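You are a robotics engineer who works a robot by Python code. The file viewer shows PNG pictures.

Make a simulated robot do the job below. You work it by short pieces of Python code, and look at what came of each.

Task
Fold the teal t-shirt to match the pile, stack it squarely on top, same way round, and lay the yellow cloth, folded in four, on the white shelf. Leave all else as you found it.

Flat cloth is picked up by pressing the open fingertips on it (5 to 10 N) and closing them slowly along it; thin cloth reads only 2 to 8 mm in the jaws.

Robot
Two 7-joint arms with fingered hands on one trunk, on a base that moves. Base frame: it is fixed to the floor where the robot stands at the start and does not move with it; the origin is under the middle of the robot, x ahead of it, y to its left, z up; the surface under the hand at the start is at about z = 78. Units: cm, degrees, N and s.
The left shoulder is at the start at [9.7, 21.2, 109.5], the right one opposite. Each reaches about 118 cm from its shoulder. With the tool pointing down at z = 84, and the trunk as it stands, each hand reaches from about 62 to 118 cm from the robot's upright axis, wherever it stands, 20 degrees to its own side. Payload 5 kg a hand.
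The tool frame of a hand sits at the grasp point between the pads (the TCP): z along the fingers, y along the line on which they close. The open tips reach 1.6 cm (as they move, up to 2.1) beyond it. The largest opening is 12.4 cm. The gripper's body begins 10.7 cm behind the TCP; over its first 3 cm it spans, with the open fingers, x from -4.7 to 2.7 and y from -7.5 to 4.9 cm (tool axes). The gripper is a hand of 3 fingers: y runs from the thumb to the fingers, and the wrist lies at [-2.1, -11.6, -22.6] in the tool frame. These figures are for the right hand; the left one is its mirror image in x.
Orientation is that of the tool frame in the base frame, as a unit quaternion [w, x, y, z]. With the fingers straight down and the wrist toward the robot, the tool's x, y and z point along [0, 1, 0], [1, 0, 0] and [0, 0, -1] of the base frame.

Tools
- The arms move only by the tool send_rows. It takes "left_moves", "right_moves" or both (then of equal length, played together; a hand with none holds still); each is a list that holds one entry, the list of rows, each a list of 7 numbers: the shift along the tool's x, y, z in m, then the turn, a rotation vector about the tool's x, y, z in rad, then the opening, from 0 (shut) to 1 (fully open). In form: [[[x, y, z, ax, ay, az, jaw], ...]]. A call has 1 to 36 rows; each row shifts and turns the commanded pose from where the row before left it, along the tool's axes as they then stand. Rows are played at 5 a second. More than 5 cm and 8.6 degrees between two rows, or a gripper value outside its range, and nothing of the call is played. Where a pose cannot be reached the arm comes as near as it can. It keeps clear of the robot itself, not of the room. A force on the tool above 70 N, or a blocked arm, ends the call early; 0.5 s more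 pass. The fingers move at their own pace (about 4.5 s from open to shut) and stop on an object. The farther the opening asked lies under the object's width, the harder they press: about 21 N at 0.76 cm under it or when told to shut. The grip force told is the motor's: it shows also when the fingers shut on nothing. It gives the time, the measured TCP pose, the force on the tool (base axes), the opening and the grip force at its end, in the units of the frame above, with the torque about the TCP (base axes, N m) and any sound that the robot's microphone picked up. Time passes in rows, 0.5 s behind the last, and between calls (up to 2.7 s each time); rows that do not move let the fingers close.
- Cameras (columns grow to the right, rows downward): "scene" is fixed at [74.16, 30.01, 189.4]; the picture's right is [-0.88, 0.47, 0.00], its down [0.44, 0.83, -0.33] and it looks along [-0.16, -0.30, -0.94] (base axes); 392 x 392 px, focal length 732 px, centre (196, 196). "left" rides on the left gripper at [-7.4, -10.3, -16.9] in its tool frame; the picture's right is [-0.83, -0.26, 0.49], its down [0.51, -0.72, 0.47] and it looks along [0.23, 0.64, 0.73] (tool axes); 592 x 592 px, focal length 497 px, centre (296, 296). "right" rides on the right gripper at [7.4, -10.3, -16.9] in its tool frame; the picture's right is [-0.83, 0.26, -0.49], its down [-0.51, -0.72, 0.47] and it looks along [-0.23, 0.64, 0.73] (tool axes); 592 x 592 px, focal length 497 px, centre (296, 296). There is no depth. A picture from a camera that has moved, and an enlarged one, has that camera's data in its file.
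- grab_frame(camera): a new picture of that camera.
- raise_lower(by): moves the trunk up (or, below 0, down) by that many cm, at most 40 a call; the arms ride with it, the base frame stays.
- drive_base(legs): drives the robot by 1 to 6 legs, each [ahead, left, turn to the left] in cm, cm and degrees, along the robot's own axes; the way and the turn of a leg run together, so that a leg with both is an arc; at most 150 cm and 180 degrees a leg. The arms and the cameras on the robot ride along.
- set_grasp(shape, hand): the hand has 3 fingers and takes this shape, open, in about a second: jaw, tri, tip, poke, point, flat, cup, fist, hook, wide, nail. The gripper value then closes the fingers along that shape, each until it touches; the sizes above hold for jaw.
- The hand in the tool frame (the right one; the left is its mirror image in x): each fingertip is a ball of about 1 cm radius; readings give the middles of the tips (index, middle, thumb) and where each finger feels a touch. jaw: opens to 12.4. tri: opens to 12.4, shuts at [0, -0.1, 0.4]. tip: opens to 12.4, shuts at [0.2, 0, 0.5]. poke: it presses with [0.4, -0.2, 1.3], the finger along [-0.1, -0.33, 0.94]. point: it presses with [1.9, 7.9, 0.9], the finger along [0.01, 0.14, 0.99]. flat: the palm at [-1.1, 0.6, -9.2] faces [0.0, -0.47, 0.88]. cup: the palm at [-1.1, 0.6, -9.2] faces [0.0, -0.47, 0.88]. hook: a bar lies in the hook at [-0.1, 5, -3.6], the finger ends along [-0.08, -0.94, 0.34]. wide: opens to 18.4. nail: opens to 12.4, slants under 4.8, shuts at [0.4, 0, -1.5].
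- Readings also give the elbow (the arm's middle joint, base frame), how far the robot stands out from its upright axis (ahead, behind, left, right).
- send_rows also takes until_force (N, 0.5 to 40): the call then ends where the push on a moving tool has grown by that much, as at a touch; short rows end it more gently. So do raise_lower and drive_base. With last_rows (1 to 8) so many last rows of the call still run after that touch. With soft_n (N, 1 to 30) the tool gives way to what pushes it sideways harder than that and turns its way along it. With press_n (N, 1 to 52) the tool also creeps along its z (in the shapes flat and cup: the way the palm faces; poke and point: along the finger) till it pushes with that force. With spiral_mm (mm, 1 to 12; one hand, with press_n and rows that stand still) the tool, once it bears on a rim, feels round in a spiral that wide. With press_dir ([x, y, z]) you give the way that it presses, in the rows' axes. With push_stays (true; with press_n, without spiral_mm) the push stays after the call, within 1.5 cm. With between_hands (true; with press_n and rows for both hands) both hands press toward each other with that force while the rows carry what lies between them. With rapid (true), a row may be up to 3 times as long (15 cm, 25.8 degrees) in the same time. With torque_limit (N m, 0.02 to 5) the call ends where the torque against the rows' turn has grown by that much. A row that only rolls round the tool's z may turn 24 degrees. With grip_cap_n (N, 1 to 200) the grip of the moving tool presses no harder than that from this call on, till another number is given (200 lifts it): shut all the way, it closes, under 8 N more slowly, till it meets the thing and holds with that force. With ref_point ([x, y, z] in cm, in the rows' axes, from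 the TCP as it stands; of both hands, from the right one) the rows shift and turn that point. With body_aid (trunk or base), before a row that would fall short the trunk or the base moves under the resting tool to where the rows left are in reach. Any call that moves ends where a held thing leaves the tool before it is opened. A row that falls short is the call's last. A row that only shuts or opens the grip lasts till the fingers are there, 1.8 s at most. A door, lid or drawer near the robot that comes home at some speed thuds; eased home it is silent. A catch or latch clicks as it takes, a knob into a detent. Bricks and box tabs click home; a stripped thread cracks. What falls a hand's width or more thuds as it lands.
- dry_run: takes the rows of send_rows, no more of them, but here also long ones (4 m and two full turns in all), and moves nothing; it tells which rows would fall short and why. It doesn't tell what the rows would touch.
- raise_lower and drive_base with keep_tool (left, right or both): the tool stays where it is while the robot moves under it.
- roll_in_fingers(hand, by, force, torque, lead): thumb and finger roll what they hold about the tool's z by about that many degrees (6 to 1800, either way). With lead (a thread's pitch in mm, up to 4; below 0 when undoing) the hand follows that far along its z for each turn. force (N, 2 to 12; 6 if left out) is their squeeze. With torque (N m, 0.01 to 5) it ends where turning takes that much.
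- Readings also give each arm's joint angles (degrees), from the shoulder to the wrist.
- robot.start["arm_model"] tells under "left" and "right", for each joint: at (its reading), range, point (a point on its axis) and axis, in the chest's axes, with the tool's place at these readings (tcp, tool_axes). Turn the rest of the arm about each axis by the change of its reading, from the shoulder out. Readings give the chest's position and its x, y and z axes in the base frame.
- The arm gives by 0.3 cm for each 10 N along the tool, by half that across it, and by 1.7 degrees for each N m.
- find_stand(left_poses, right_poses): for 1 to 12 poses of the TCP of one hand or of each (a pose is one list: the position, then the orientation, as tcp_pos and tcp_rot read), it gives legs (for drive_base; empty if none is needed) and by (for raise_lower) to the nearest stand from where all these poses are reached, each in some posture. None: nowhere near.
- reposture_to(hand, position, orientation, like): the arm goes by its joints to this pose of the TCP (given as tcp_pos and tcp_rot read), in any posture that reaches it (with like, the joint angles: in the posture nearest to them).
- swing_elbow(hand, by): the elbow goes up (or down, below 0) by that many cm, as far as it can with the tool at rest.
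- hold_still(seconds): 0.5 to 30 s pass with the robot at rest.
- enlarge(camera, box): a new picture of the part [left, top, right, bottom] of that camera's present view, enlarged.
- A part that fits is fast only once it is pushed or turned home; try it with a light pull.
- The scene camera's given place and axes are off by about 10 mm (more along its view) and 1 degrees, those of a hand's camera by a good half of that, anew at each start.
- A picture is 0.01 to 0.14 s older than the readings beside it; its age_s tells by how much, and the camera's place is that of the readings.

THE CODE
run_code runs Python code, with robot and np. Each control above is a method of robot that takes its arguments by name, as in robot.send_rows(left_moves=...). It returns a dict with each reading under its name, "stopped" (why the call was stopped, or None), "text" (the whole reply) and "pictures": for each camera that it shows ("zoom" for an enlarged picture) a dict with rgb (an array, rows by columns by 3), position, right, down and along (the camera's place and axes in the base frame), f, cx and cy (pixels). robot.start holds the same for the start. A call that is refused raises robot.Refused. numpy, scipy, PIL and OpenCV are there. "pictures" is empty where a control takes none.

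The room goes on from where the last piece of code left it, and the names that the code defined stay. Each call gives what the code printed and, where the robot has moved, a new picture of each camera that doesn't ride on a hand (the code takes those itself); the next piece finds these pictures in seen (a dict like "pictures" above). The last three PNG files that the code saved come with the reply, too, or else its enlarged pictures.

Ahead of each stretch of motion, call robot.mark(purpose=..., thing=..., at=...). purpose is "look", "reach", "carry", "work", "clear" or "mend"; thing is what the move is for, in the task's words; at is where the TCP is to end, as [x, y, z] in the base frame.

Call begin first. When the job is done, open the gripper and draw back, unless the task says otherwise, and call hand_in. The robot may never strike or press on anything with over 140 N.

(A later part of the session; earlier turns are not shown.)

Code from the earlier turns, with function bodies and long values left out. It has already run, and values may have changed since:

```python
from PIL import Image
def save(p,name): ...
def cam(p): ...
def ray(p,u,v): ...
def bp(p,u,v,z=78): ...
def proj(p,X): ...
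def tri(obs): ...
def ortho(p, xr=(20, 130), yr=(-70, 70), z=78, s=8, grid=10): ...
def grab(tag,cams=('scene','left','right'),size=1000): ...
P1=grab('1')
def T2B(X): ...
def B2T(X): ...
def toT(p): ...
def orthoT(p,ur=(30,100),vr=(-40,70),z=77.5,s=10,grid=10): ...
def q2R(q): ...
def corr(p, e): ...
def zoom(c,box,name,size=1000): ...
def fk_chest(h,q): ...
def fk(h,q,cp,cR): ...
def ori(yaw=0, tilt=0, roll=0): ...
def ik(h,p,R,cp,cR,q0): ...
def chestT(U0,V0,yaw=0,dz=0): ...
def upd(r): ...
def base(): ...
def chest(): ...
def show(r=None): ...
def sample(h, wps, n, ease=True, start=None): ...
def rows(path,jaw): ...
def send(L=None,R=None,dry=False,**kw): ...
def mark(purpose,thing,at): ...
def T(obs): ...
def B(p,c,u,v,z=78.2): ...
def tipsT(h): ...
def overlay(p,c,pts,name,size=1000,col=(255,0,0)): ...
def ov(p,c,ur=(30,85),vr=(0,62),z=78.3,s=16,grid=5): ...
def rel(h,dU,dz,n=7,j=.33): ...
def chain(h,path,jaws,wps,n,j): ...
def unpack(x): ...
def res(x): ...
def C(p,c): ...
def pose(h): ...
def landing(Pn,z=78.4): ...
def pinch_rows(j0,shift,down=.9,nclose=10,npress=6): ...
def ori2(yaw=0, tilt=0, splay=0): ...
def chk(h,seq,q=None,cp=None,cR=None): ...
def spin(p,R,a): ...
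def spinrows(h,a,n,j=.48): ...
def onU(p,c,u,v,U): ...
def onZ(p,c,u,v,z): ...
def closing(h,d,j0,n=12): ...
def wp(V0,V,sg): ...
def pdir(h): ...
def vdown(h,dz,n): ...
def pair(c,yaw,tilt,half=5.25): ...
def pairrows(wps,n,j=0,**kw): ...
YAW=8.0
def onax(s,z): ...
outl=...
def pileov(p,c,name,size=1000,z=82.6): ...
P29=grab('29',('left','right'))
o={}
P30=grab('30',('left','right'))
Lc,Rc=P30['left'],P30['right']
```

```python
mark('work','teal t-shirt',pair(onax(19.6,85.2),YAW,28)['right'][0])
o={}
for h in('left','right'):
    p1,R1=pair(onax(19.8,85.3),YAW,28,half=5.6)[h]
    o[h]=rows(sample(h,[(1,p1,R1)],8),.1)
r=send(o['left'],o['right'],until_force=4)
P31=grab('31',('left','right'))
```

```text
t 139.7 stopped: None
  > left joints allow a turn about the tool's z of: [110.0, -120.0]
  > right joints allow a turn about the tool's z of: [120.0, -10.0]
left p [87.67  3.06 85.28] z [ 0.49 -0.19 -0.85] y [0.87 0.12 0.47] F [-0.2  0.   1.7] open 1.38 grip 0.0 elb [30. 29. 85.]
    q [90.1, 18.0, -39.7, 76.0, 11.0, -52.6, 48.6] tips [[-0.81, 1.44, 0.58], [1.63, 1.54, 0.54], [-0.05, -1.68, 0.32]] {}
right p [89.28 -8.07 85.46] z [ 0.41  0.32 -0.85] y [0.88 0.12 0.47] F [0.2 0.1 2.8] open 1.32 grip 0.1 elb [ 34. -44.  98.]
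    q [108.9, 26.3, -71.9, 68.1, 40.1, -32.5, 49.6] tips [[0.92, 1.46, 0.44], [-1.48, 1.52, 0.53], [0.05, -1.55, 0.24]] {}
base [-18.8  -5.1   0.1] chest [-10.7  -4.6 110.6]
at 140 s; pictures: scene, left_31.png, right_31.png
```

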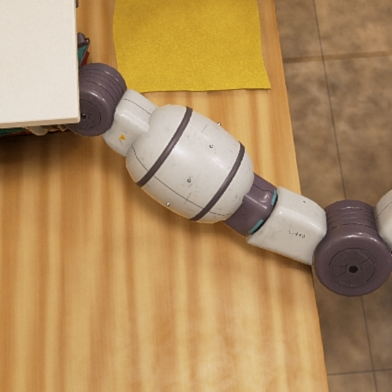

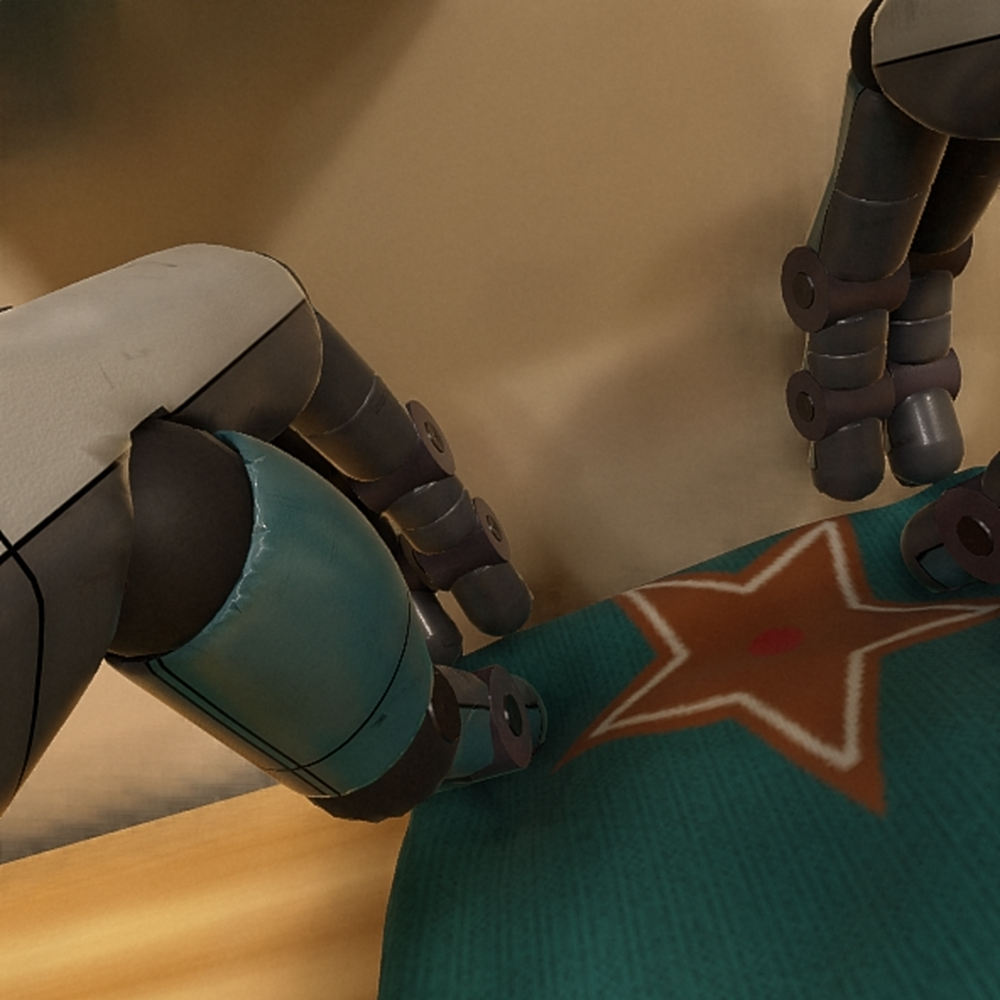

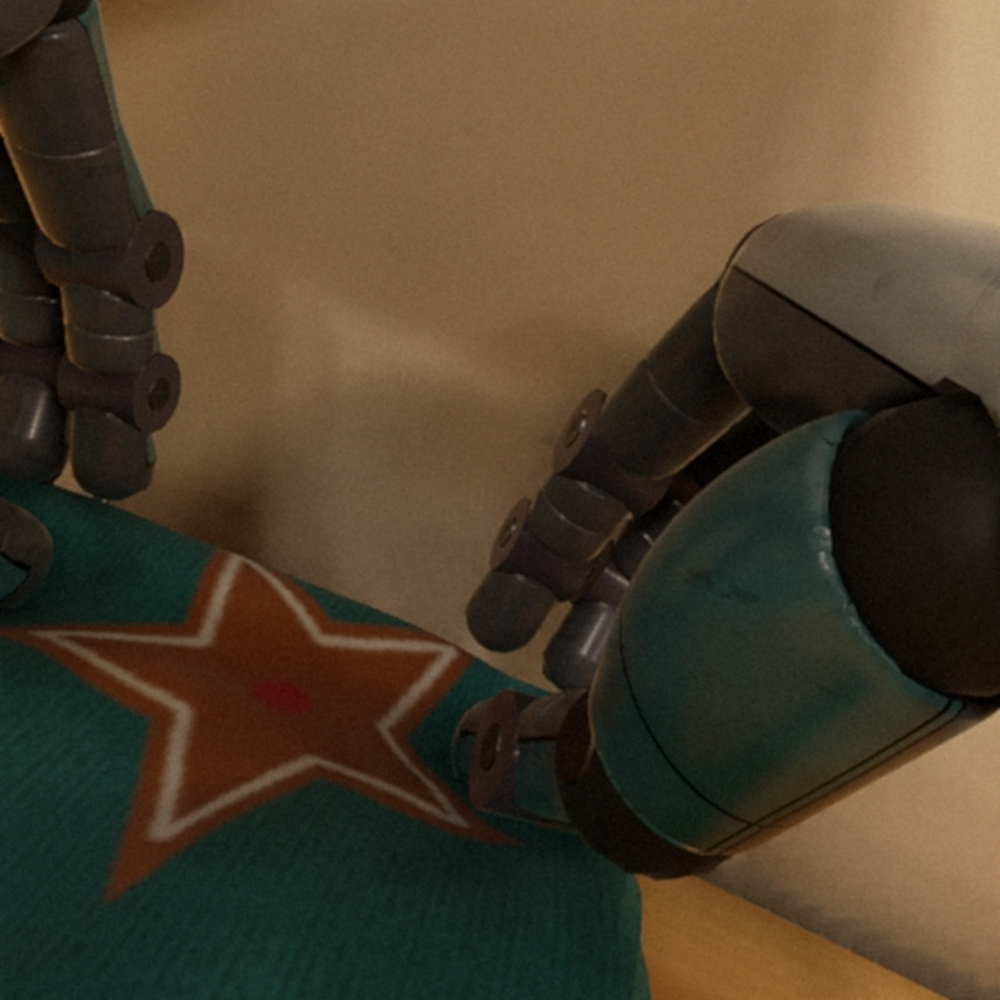

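```python
mark('clear','teal t-shirt',[60,-13.5,91])
o={}
for h,sg,V in(('left',-1,3.5),('right',1,-13.5)):
    p,R=pose(h)
    o[h]=rows(sample(h,[(.22,p+[-1,0,4.6],ori2(YAW,36,15*sg)),(.6,[73.5,(p[1]+V)/2,91.5],ori2(4,36,14*sg)),(1,[60,V,90.5],ori2(0,16,10*sg))],18),[.1]*3+[.33]*15)
d=send(o['left'],o['right'],dry=True)
if 'every row is in reach' in d['text']:
    r=send(o['left'],o['right']); P32=grab('32',('left','right')); Zs2=zoom('scene',[0,10,140,150],'z1.png')
```

```text
DRY: every row is in reach
left fingertips at the last pose, as now bent (base frame): [[58.1, -20.8, 90.3], [59.1, -18.7, 89.9], [55.6, -18.9, 89.4]]
right fingertips at the last pose, as now bent (base frame): [[52.0, -35.1, 90.9], [51.2, -37.3, 90.5], [48.9, -34.8, 90.0]]
t 145.0 stopped: None
  > left joints allow a turn about the tool's z of: [230.0, -40.0]
  > right joints allow a turn about the tool's z of: [100.0, -230.0]
left p [60.07  3.52 90.55] z [ 0.27 -0.18 -0.95] y [ 0.96 -0.    0.28] F [ 0.4  0.2 -0.1] open 4.11 grip 0.0 elb [23. 40. 83.]
    q [82.0, 32.2, -36.9, 119.7, 26.2, -87.2, 51.0] tips [[-0.77, 3.02, 0.56], [1.61, 2.98, 0.52], [0.16, -3.09, 0.31]] {}
right p [ 60.05 -13.51  90.27] z [ 0.28  0.18 -0.94] y [0.96 0.   0.28] F [0.2 0.5 0.1] open 4.02 grip 0.2 elb [ 24. -58.  96.]
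    q [101.4, 46.1, -61.8, 120.3, 34.9, -76.4, 69.2] tips [[0.94, 2.99, 0.46], [-1.64, 3.01, 0.55], [-0.06, -3.06, 0.22]] {}
base [-18.8  -5.1   0.1] chest [-10.6  -4.6 110.6]
at 145 s; pictures: scene, left_32.png, right_32.png, z1.png
```

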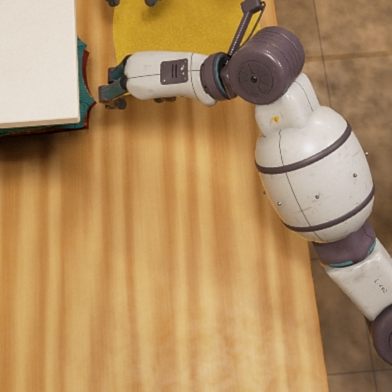

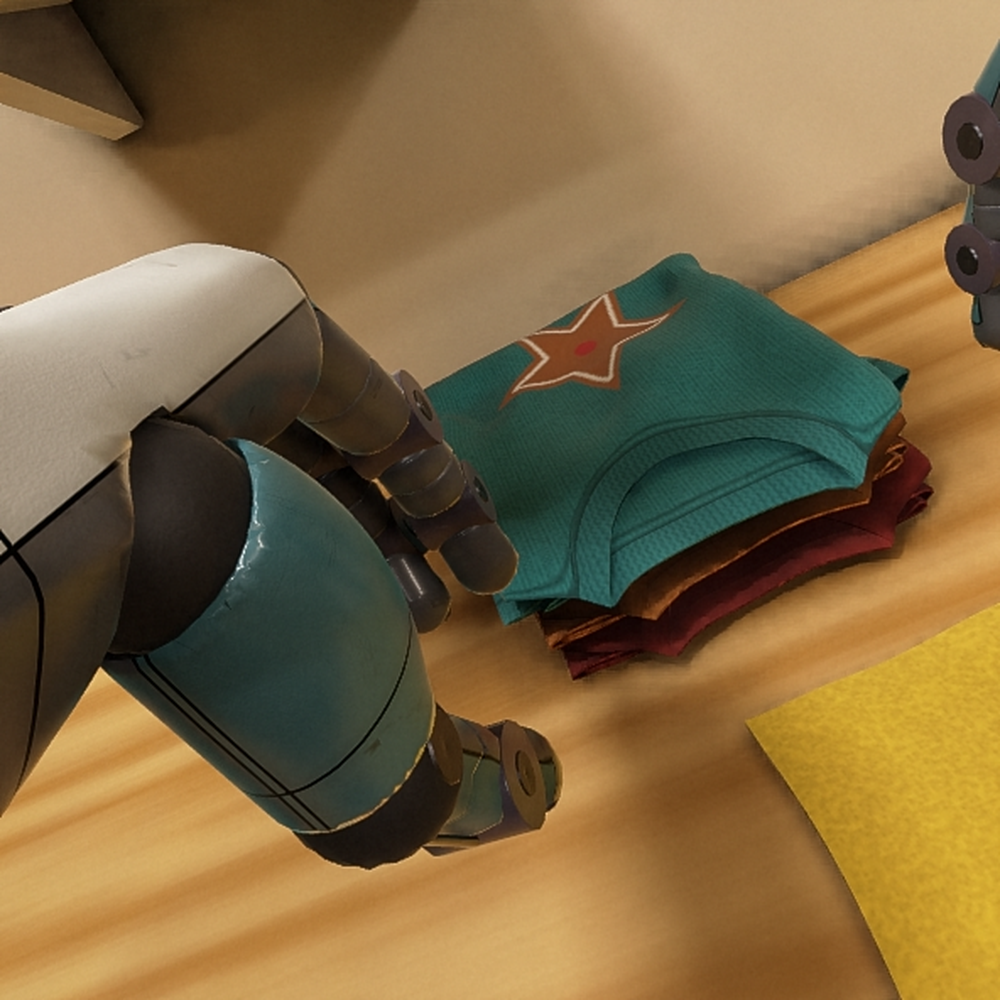

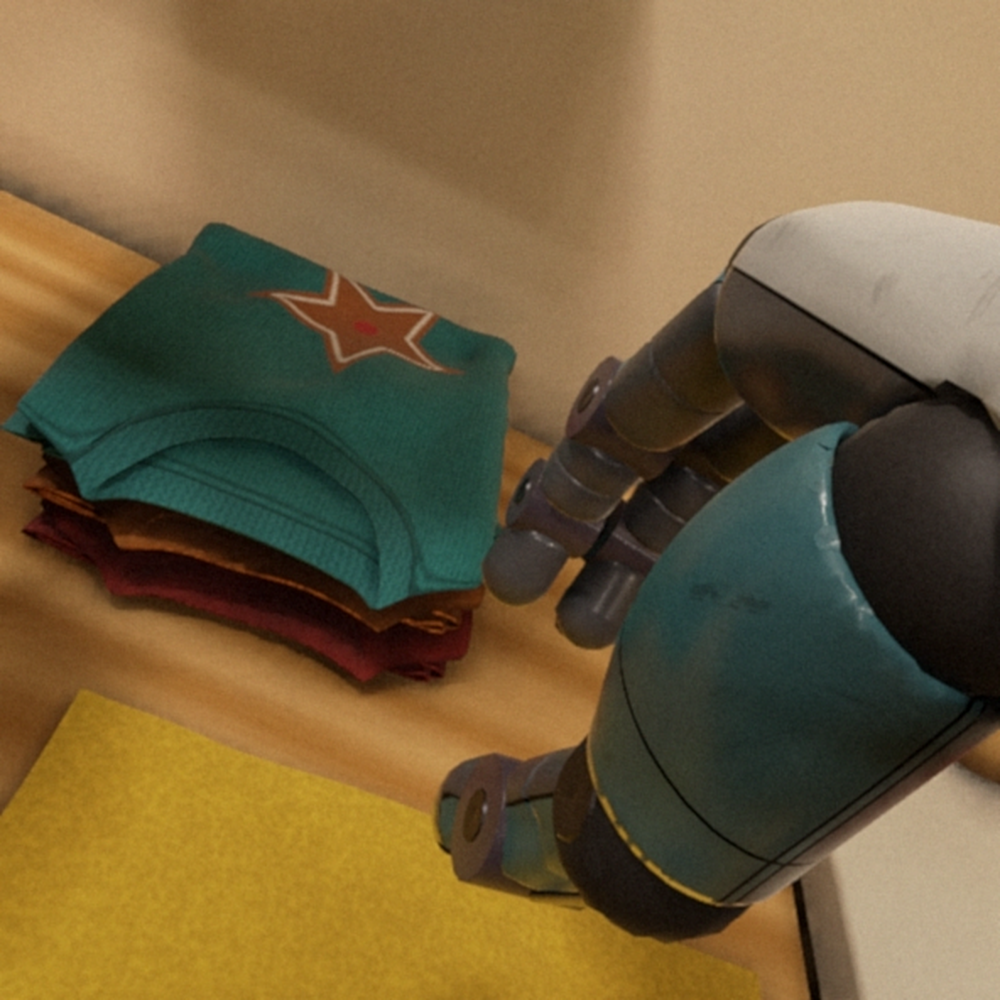

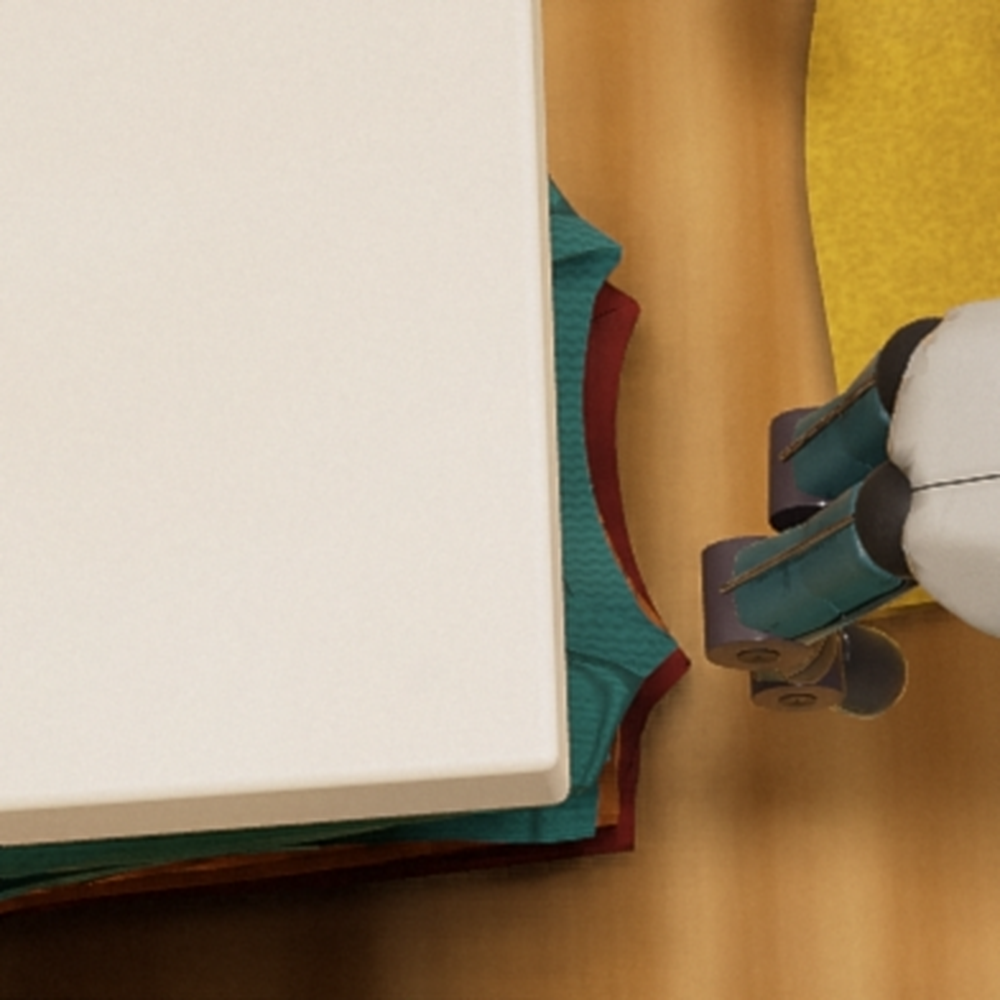

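```python
Lc,Rc=P32['left'],P32['right']
for nm,(a,b) in {'tealL':((611,607),(87,499)),'tealR':((860,486),(378,610)),'orL':((655,620),(120,547)),'orR':((869,503),(377,631)),'tealHemL':((503,624),(4,427)),'orHemL':((549,645),(26,486)),'star':((586,348),(366,328)),'tealFR':((692,255),(513,346)),'yFL':((747,722),(79,689)),'neckfront':((720,441),(250,440))}.items():
    print(nm,T([(Lc,'left',*a),(Rc,'right',*b)]))
print('tealFL',B(Rc,'right',212,224,85.5),'yFR',B(Rc,'right',757,973,78.3),'table right edge',B(Rc,'right',793,885,78.1),B(Rc,'right',810,995,78.1))
Za=zoom('left',[230,120,580,470],'z1.png')
Image.fromarray(ov(P1['right'],'right',(30,70),(-40,5),z=78.4,s=20)).save('o_r.png')
```

```text
tealL (array([66.9,  0.2, 83.8]), array([0.12, 0.12]))
tealR (array([67.9, -9.9, 83.4]), array([0.12, 0.12]))
orL (array([67.1, -1.1, 82.2]), array([0.09, 0.09]))
orR (array([ 68.2, -10.2,  82.3]), array([0.11, 0.11]))
tealHemL (array([69. ,  4.4, 83.4]), array([0.08, 0.08]))
orHemL (array([68.6,  3.2, 81.7]), array([0.13, 0.13]))
star (array([84.2, -3.9, 85.2]), array([0., 0.]))
tealFR (array([ 85.7, -10.8,  86.9]), array([0.14, 0.14]))
yFL (array([62.8, -2.4, 80.3]), array([0.11, 0.11]))
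neckfront (array([64.6, -4.8, 90.3]), array([0.15, 0.15]))
tealFL [87.2  5.7 85.5] yFR [ 63.7 -27.6  78.3] table right edge [ 68.3 -30.   78.1] [ 63.8 -29.9  78.1]
at 145 s; pictures: z1.png, o_r.png
```

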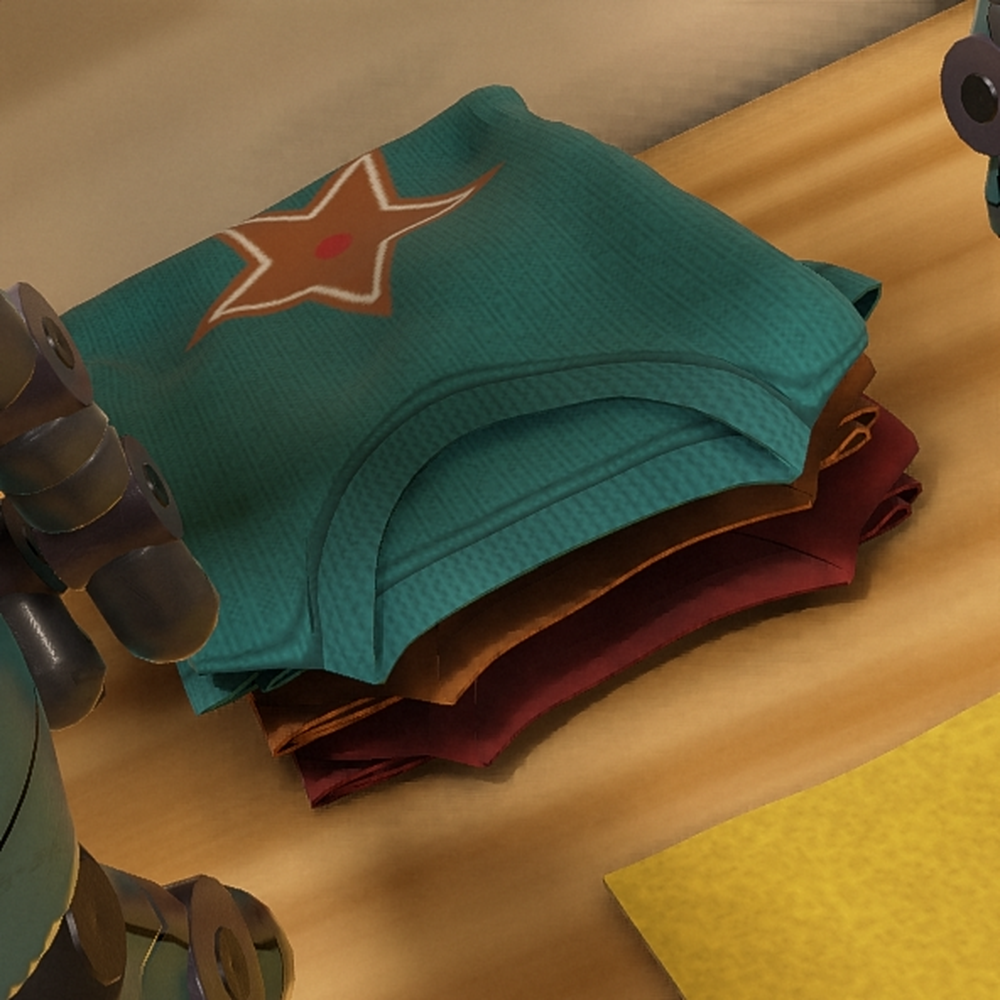

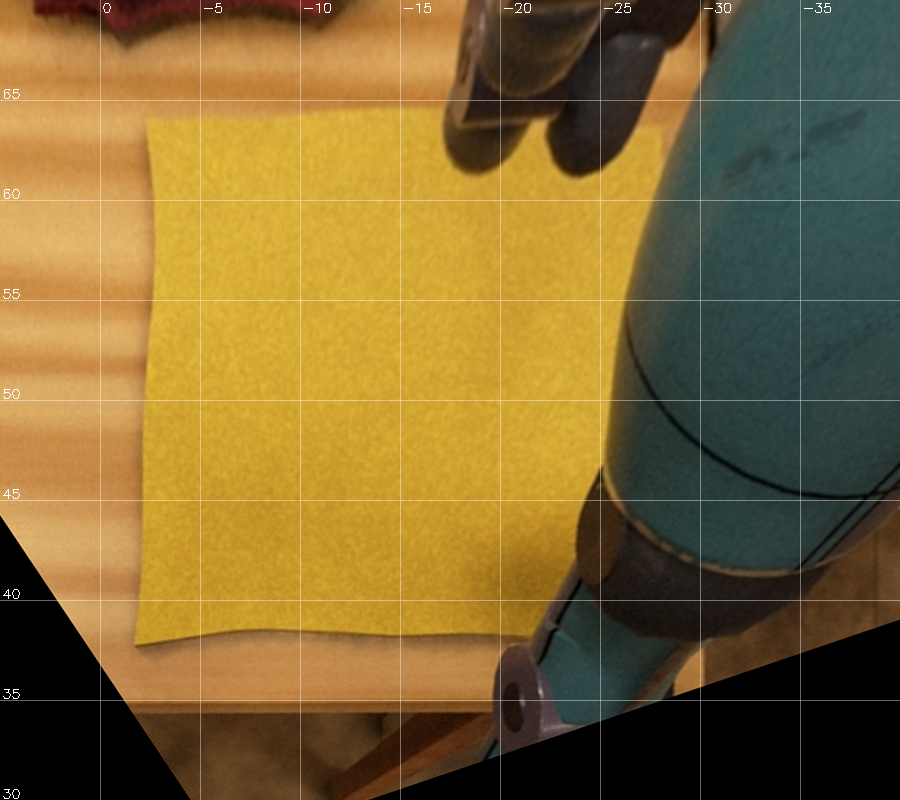

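```python
mark('reach','yellow cloth',[46.5,-23,79.8])
r=robot.drive_base(legs=[[-14.5,-10,0]]); show(r)
n=9
Lp=sample('left',[(1,[46.6,-6.5,81.3],ori2(0,2.5,-10))],n); Rp=sample('right',[(1,[46.6,-23.3,81.3],ori2(0,2.5,10))],n)
r=send(rows(Lp,.33),rows(Rp,.33))
st_=[[0,0,0,0,0,0,.33]]*6
r=send(vdown('left',.8,2)+st_,vdown('right',.8,2)+st_,press_n=4)
P33=grab('33',('left','right'))
```

```text
t 147.1 stopped: None
left p [45.58 -6.16 90.48] z [ 0.27 -0.18 -0.95] y [ 0.96 -0.    0.28] F [ 0.1  0.2 -0.1] open 4.11 grip 0.2 elb [ 8. 30. 83.]
    q [82.0, 32.2, -36.9, 119.8, 26.2, -87.2, 51.0] tips [[-0.77, 3.02, 0.56], [1.61, 2.98, 0.52], [0.16, -3.09, 0.31]] {}
right p [ 45.59 -23.2   90.22] z [ 0.28  0.18 -0.94] y [0.96 0.   0.28] F [-0.1  0.4  0. ] open 4.02 grip 0.0 elb [ 10. -68.  96.]
    q [101.4, 46.1, -61.8, 120.3, 34.9, -76.4, 69.3] tips [[0.94, 2.99, 0.46], [-1.64, 3.01, 0.55], [-0.06, -3.06, 0.22]] {}
base [-33.1 -14.8   0.2] chest [-25.1 -14.4 110.6]
t 149.3 stopped: None
  > left joints allow a turn about the tool's z of: [220.0, -40.0]
  > right joints allow a turn about the tool's z of: [110.0, -220.0]
left p [46.61 -6.5  81.3 ] z [ 0.05 -0.17 -0.98] y [ 1.   -0.    0.05] F [ 0.   0.  -0.1] open 4.11 grip 0.0 elb [ 8. 29. 81.]
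    q [80.1, 29.7, -38.3, 110.4, 31.6, -88.5, 48.7] tips [[-0.77, 3.02, 0.56], [1.61, 2.98, 0.52], [0.16, -3.09, 0.31]] {}
right p [ 46.58 -23.36  81.35] z [ 0.04  0.18 -0.98] y [ 1.   -0.    0.04] F [ 0.4 -0.1  0. ] open 4.02 grip 0.1 elb [ 10. -66.  94.]
    q [99.2, 43.3, -63.9, 111.0, 43.9, -76.1, 65.2] tips [[0.94, 2.99, 0.46], [-1.64, 3.01, 0.55], [-0.06, -3.06, 0.22]] {}
base [-33.1 -14.8   0.2] chest [-25.2 -14.5 110.5]
t 151.2 stopped: None
  > left joints allow a turn about the tool's z of: [220.0, -110.0]
  > right joints allow a turn about the tool's z of: [110.0, -220.0]
left p [46.53 -6.62 80.  ] z [ 0.05 -0.17 -0.98] y [ 1.   -0.    0.05] F [0.1 0.7 4.1] open 4.02 grip 0.1 elb [ 8. 29. 80.]
    q [79.0, 29.6, -38.7, 110.1, 30.6, -87.3, 48.6] tips [[-0.77, 3.02, 0.56], [1.61, 2.98, 0.52], [-0.05, -3.14, 0.32]] {}
right p [ 46.58 -23.2   79.74] z [ 0.04  0.18 -0.98] y [ 1.   -0.    0.04] F [ 0.4 -0.8  3.9] open 4.08 grip 0.1 elb [ 10. -66.  93.]
    q [97.9, 43.0, -64.2, 110.6, 42.4, -75.1, 65.4] tips [[0.94, 2.99, 0.46], [-1.64, 3.01, 0.55], [-0.06, -3.06, 0.22]] {}
base [-33.1 -14.8   0.2] chest [-25.2 -14.5 110.6]
at 151 s; pictures: scene, left_33.png, right_33.png
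```

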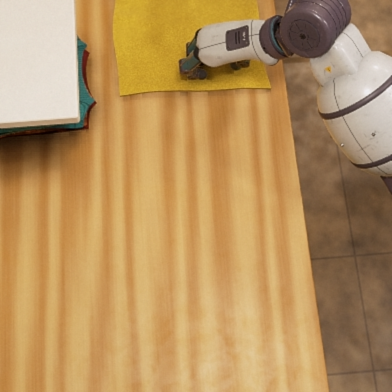

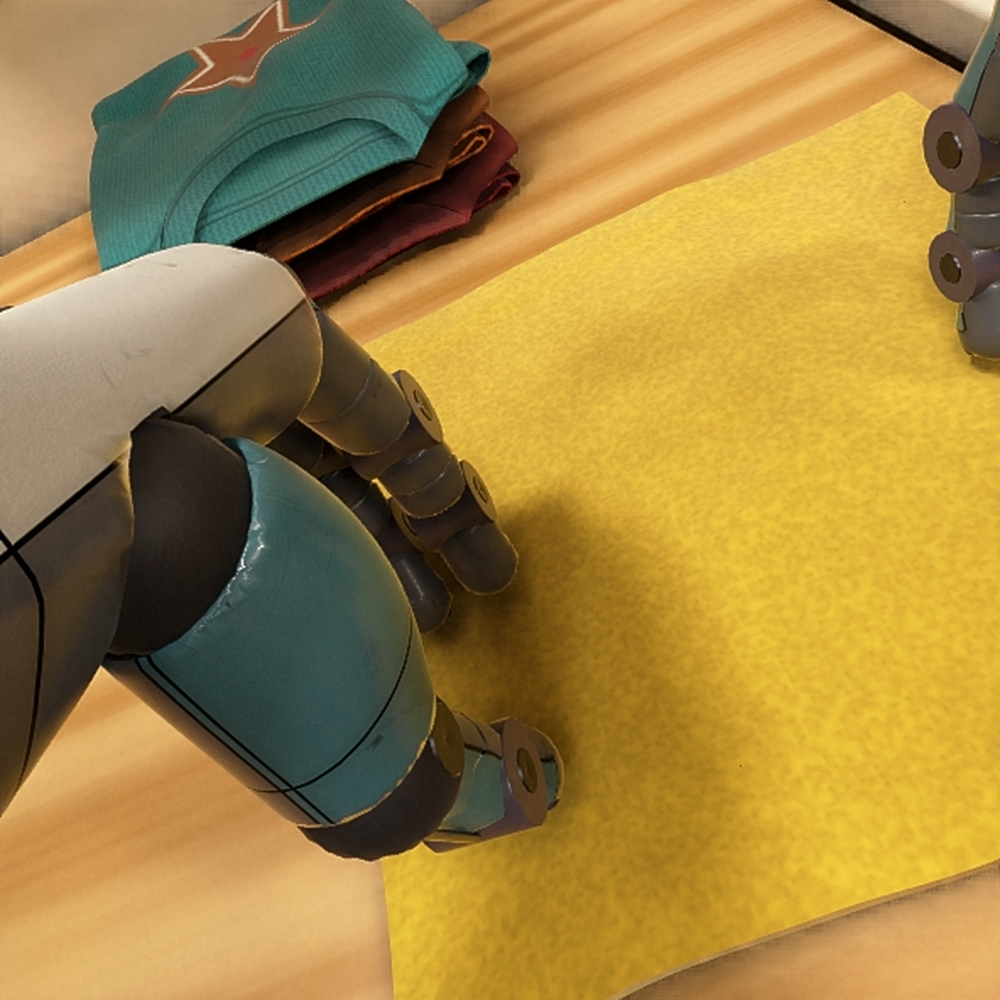

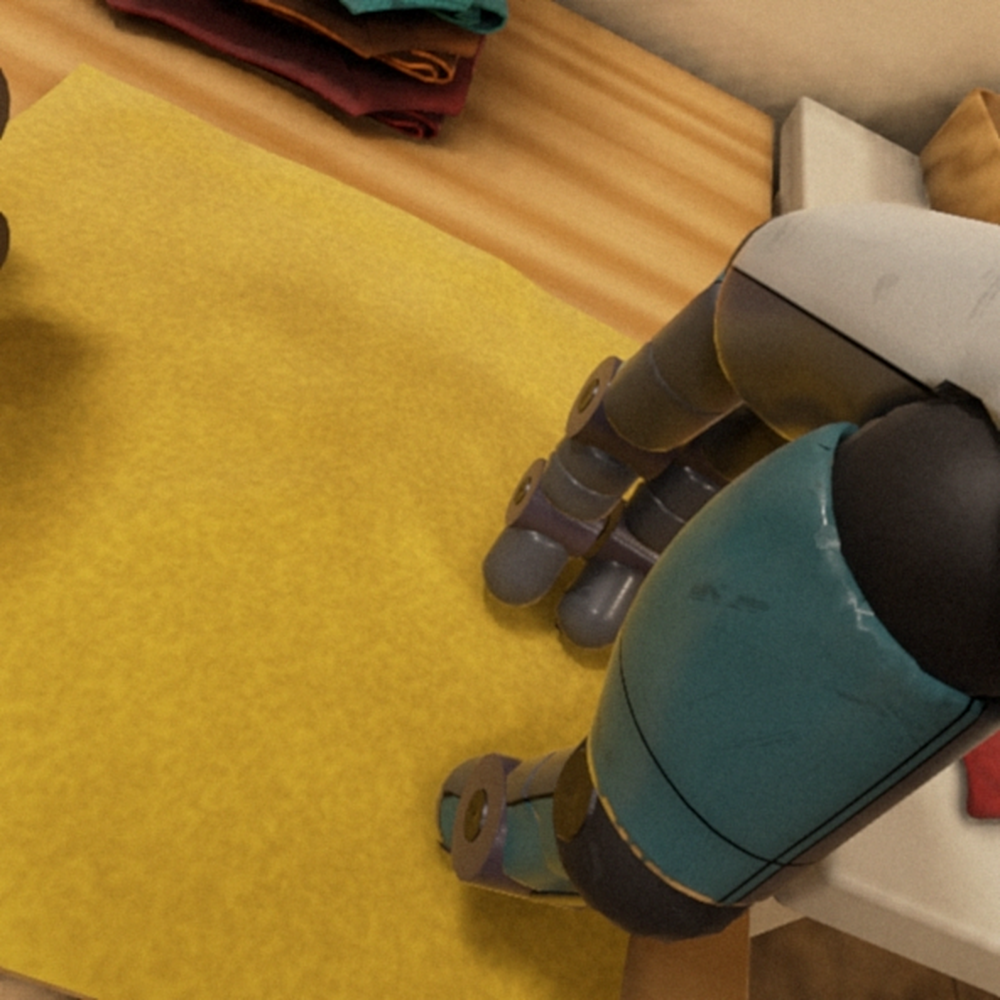

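```python
mark('work','yellow cloth',[40,-15.2,79.8])
o={}
for h in('left','right'):
    p,R=pose(h); o[h]=rows(sample(h,[(1,p+[-6.6,8,0],R)],12),.33)
r=send(o['left'],o['right'],press_n=4)
mark('reach','yellow cloth',[28,-17,78.5])
n=20; o={}
for h,sg,V in(('left',-1,3.2),('right',1,-17.0)):
    p,R=pose(h)
    o[h]=rows(sample(h,[(.2,p+[-.3,-.3*sg,4.2],ori2(0,8,10*sg)),(.6,[31,V,85],ori2(0,42,10*sg)),(.82,[27.5,V,81.5],ori2(0,64,10*sg)),(1,[28,V,78.6],ori2(0,75,10*sg))],n),[.33]*3+[.52]*(n-3))
d=send(o['left'],o['right'],dry=True)
if 'every row is in reach' in d['text']:
    r=send(o['left'],o['right']); P34=grab('34',('left','right')); P34['scene']=robot.grab_frame(camera='scene')['pictures']['scene']
    Image.fromarray(ov(P34['scene'],'scene',(22,70),(-25,20),z=78.4,s=20)).save('o_s.png')
```

```text
t 154.1 stopped: None
  > left joints allow a turn about the tool's z of: [220.0, -40.0]
  > right joints allow a turn about the tool's z of: [100.0, -240.0]
left p [40.    1.25 79.92] z [ 0.05 -0.17 -0.98] y [ 1.   -0.    0.05] F [ 1.6 -1.3  8.1] open 3.72 grip 0.2 elb [ 1. 36. 80.]
    q [71.0, 40.0, -32.0, 120.8, 35.8, -86.6, 48.3] tips [[-0.76, 2.79, 0.49], [1.47, 2.79, 0.43], [-0.09, -2.75, 0.31]] {}
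right p [ 39.94 -15.17  79.76] z [ 0.04  0.17 -0.98] y [1.   0.   0.04] F [ 0.5 -0.2  1. ] open 4.17 grip 0.0 elb [ 12. -62.  91.]
    q [96.4, 36.9, -65.6, 118.4, 36.5, -84.7, 74.0] tips [[0.94, 2.99, 0.46], [-1.64, 3.01, 0.55], [-0.06, -3.06, 0.22]] {}
base [-33.1 -14.8   0.2] chest [-25.2 -14.5 110.5]
DRY: every row is in reach
left fingertips at the last pose, as now bent (base frame): [[27.8, -8.8, 80.4], [29.0, -6.8, 80.4], [26.7, -7.6, 75.2]]
right fingertips at the last pose, as now bent (base frame): [[20.7, -26.0, 81.9], [20.1, -28.5, 81.8], [18.8, -26.3, 76.1]]
t 159.2 stopped: None
  > left joints allow a turn about the tool's z of: [210.0, -60.0]
  > right joints allow a turn about the tool's z of: [150.0, -270.0]
left p [27.95  3.08 78.26] z [ 0.95 -0.17 -0.26] y [0.27 0.   0.96] F [-1.1  0.4  0.3] open 6.27 grip 0.0 elb [-35.  31.  70.]
    q [15.7, 31.8, -16.4, 129.1, -101.7, -26.3, 121.0] tips [[-0.75, 4.11, 0.43], [1.46, 4.2, 0.44], [-0.01, -4.3, 0.28]] {}
right p [ 28.   -17.05  78.53] z [ 0.95  0.17 -0.25] y [0.26 0.   0.97] F [-0.4  0.3 -0.4] open 6.18 grip 0.0 elb [ -1. -67.  81.]
    q [73.6, 44.7, -90.6, 128.1, -76.0, -81.0, 102.2] tips [[0.94, 4.24, 0.49], [-1.54, 4.19, 0.47], [0.04, -4.28, 0.31]] {}
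base [-33.1 -14.8   0.2] chest [-25.2 -14.5 110.7]
at 159 s; pictures: scene, left_34.png, right_34.png, o_s.png
```

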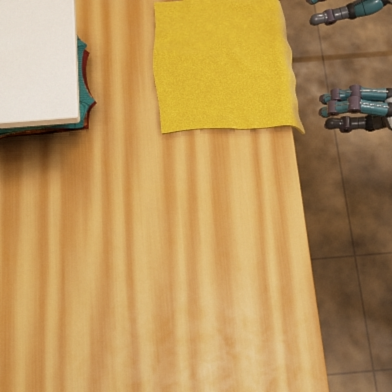

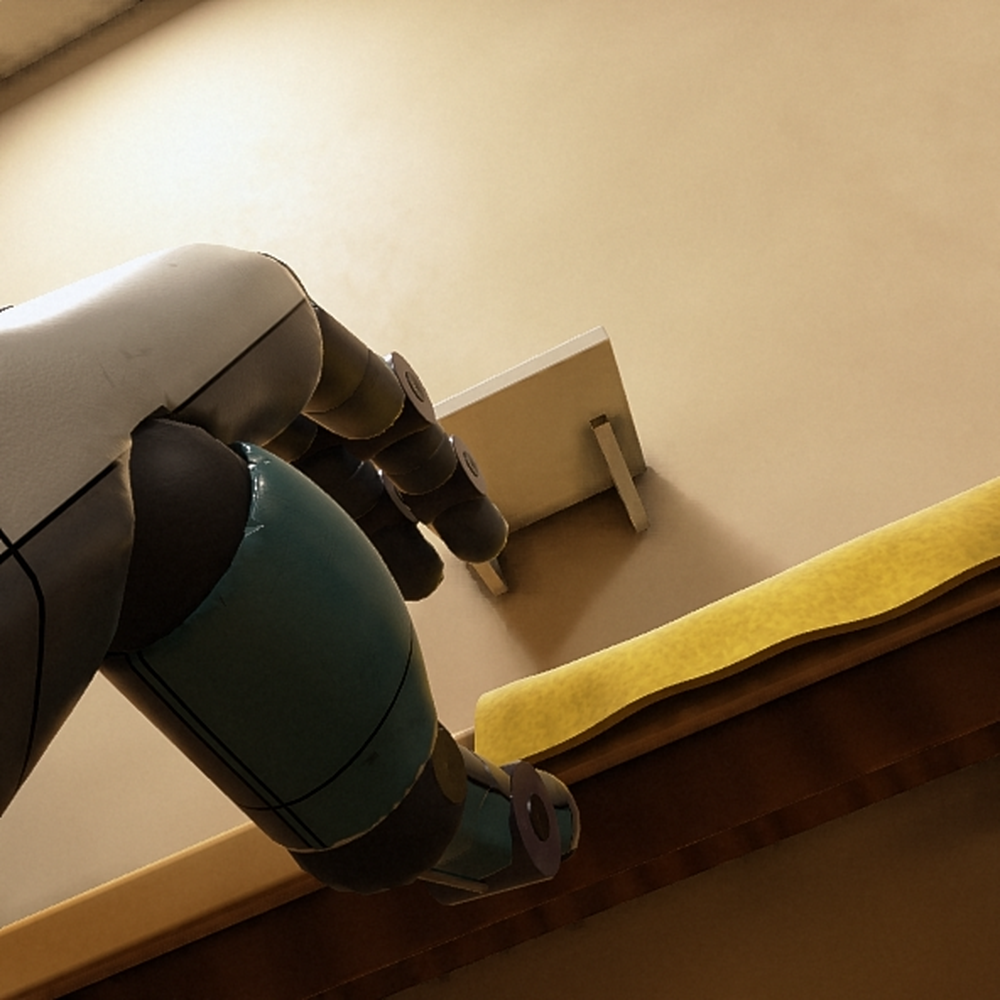

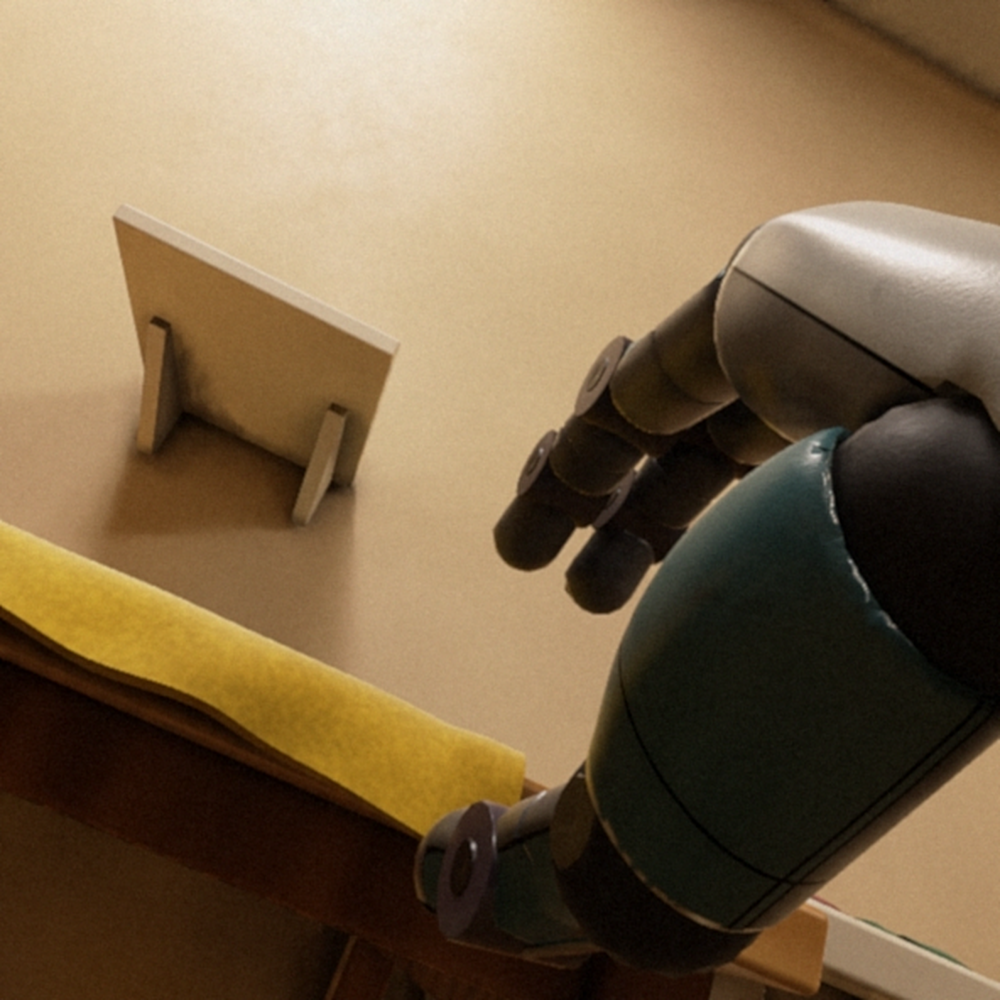

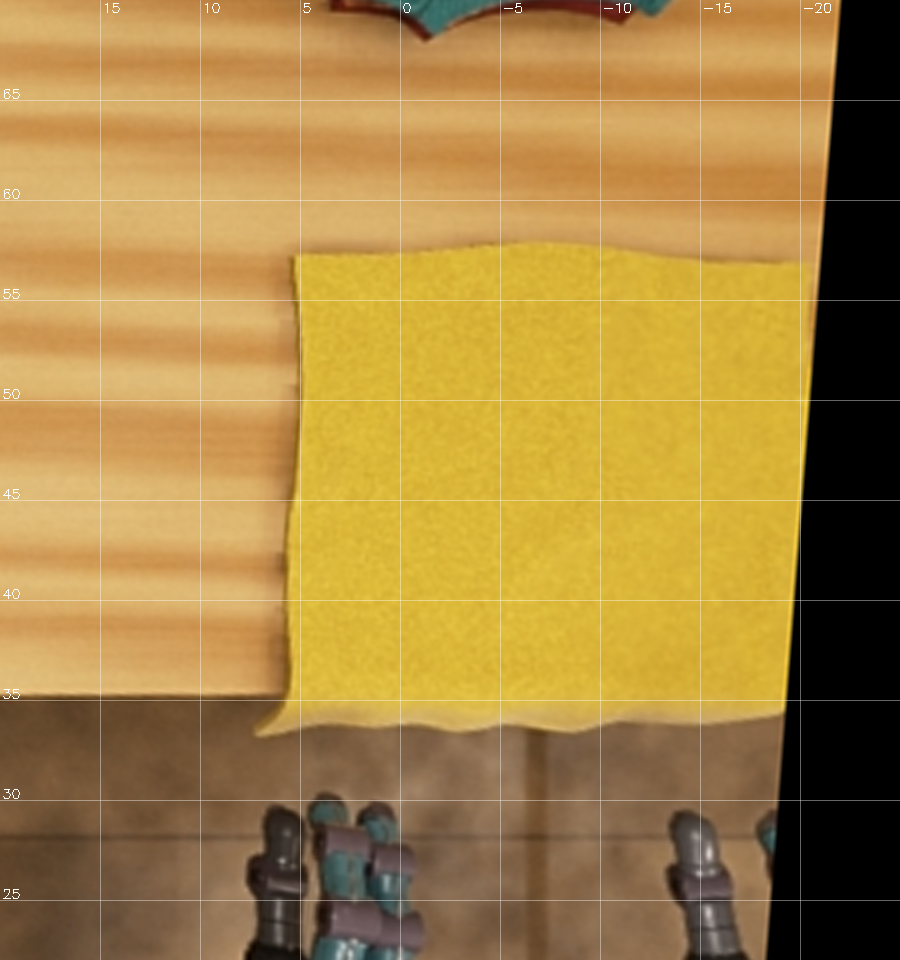

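```python
Lc,Rc,Sc=P34['left'],P34['right'],P34['scene']
Za=zoom('left',[250,370,430,550],'z1.png'); Zb=zoom('right',[170,390,350,570],'z2.png'); Zs=zoom('scene',[250,0,390,140],'z3.png')
for U in(33.0,33.6): print(U,[onU(Lc,'left',u,v,U) for u,v in[(515,763),(560,745),(650,694)]],[onU(Rc,'right',u,v,U) for u,v in[(420,838),(330,773),(520,800)]])
print('slab',[onU(Lc,'left',u,v,35.2) for u,v in[(0,928),(60,1000),(250,820),(580,778)]],[onU(Rc,'right',u,v,35.2) for u,v in[(530,783),(0,660),(360,815)]])
print(tipsT('left').round(1),tipsT('right').round(1))
```

```text
33.0 [array([33. ,  4.3, 76.2]), array([33. ,  2.8, 76.2]), array([33. , -0.3, 76.5])] [array([ 33. , -16.9,  75.1]), array([ 33. , -14. ,  75.7]), array([ 33. , -19.1,  76.9])]
33.6 [array([33.6,  4.4, 76.3]), array([33.6,  2.9, 76.3]), array([33.6, -0.3, 76.6])] [array([ 33.6, -17. ,  75.1]), array([ 33.6, -14. ,  75.8]), array([ 33.6, -19.3,  77. ])]
slab [array([35.2, 24.6, 78.2]), array([35.2, 22.5, 75.1]), array([35.2, 14.3, 78.2]), array([35.2,  2.9, 75.3])] [array([ 35.2, -19.8,  77.9]), array([35.2, -4.5, 75.4]), array([ 35.2, -15.4,  75.2])]
[[29.3  2.3 82.2]
 [29.7  4.5 82.1]
 [27.1  3.  74. ]] [[ 29.4 -16.   82.5]
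 [ 29.8 -18.5  82.4]
 [ 27.2 -17.   74.3]]
at 159 s; pictures: z1.png, z2.png, z3.png
```

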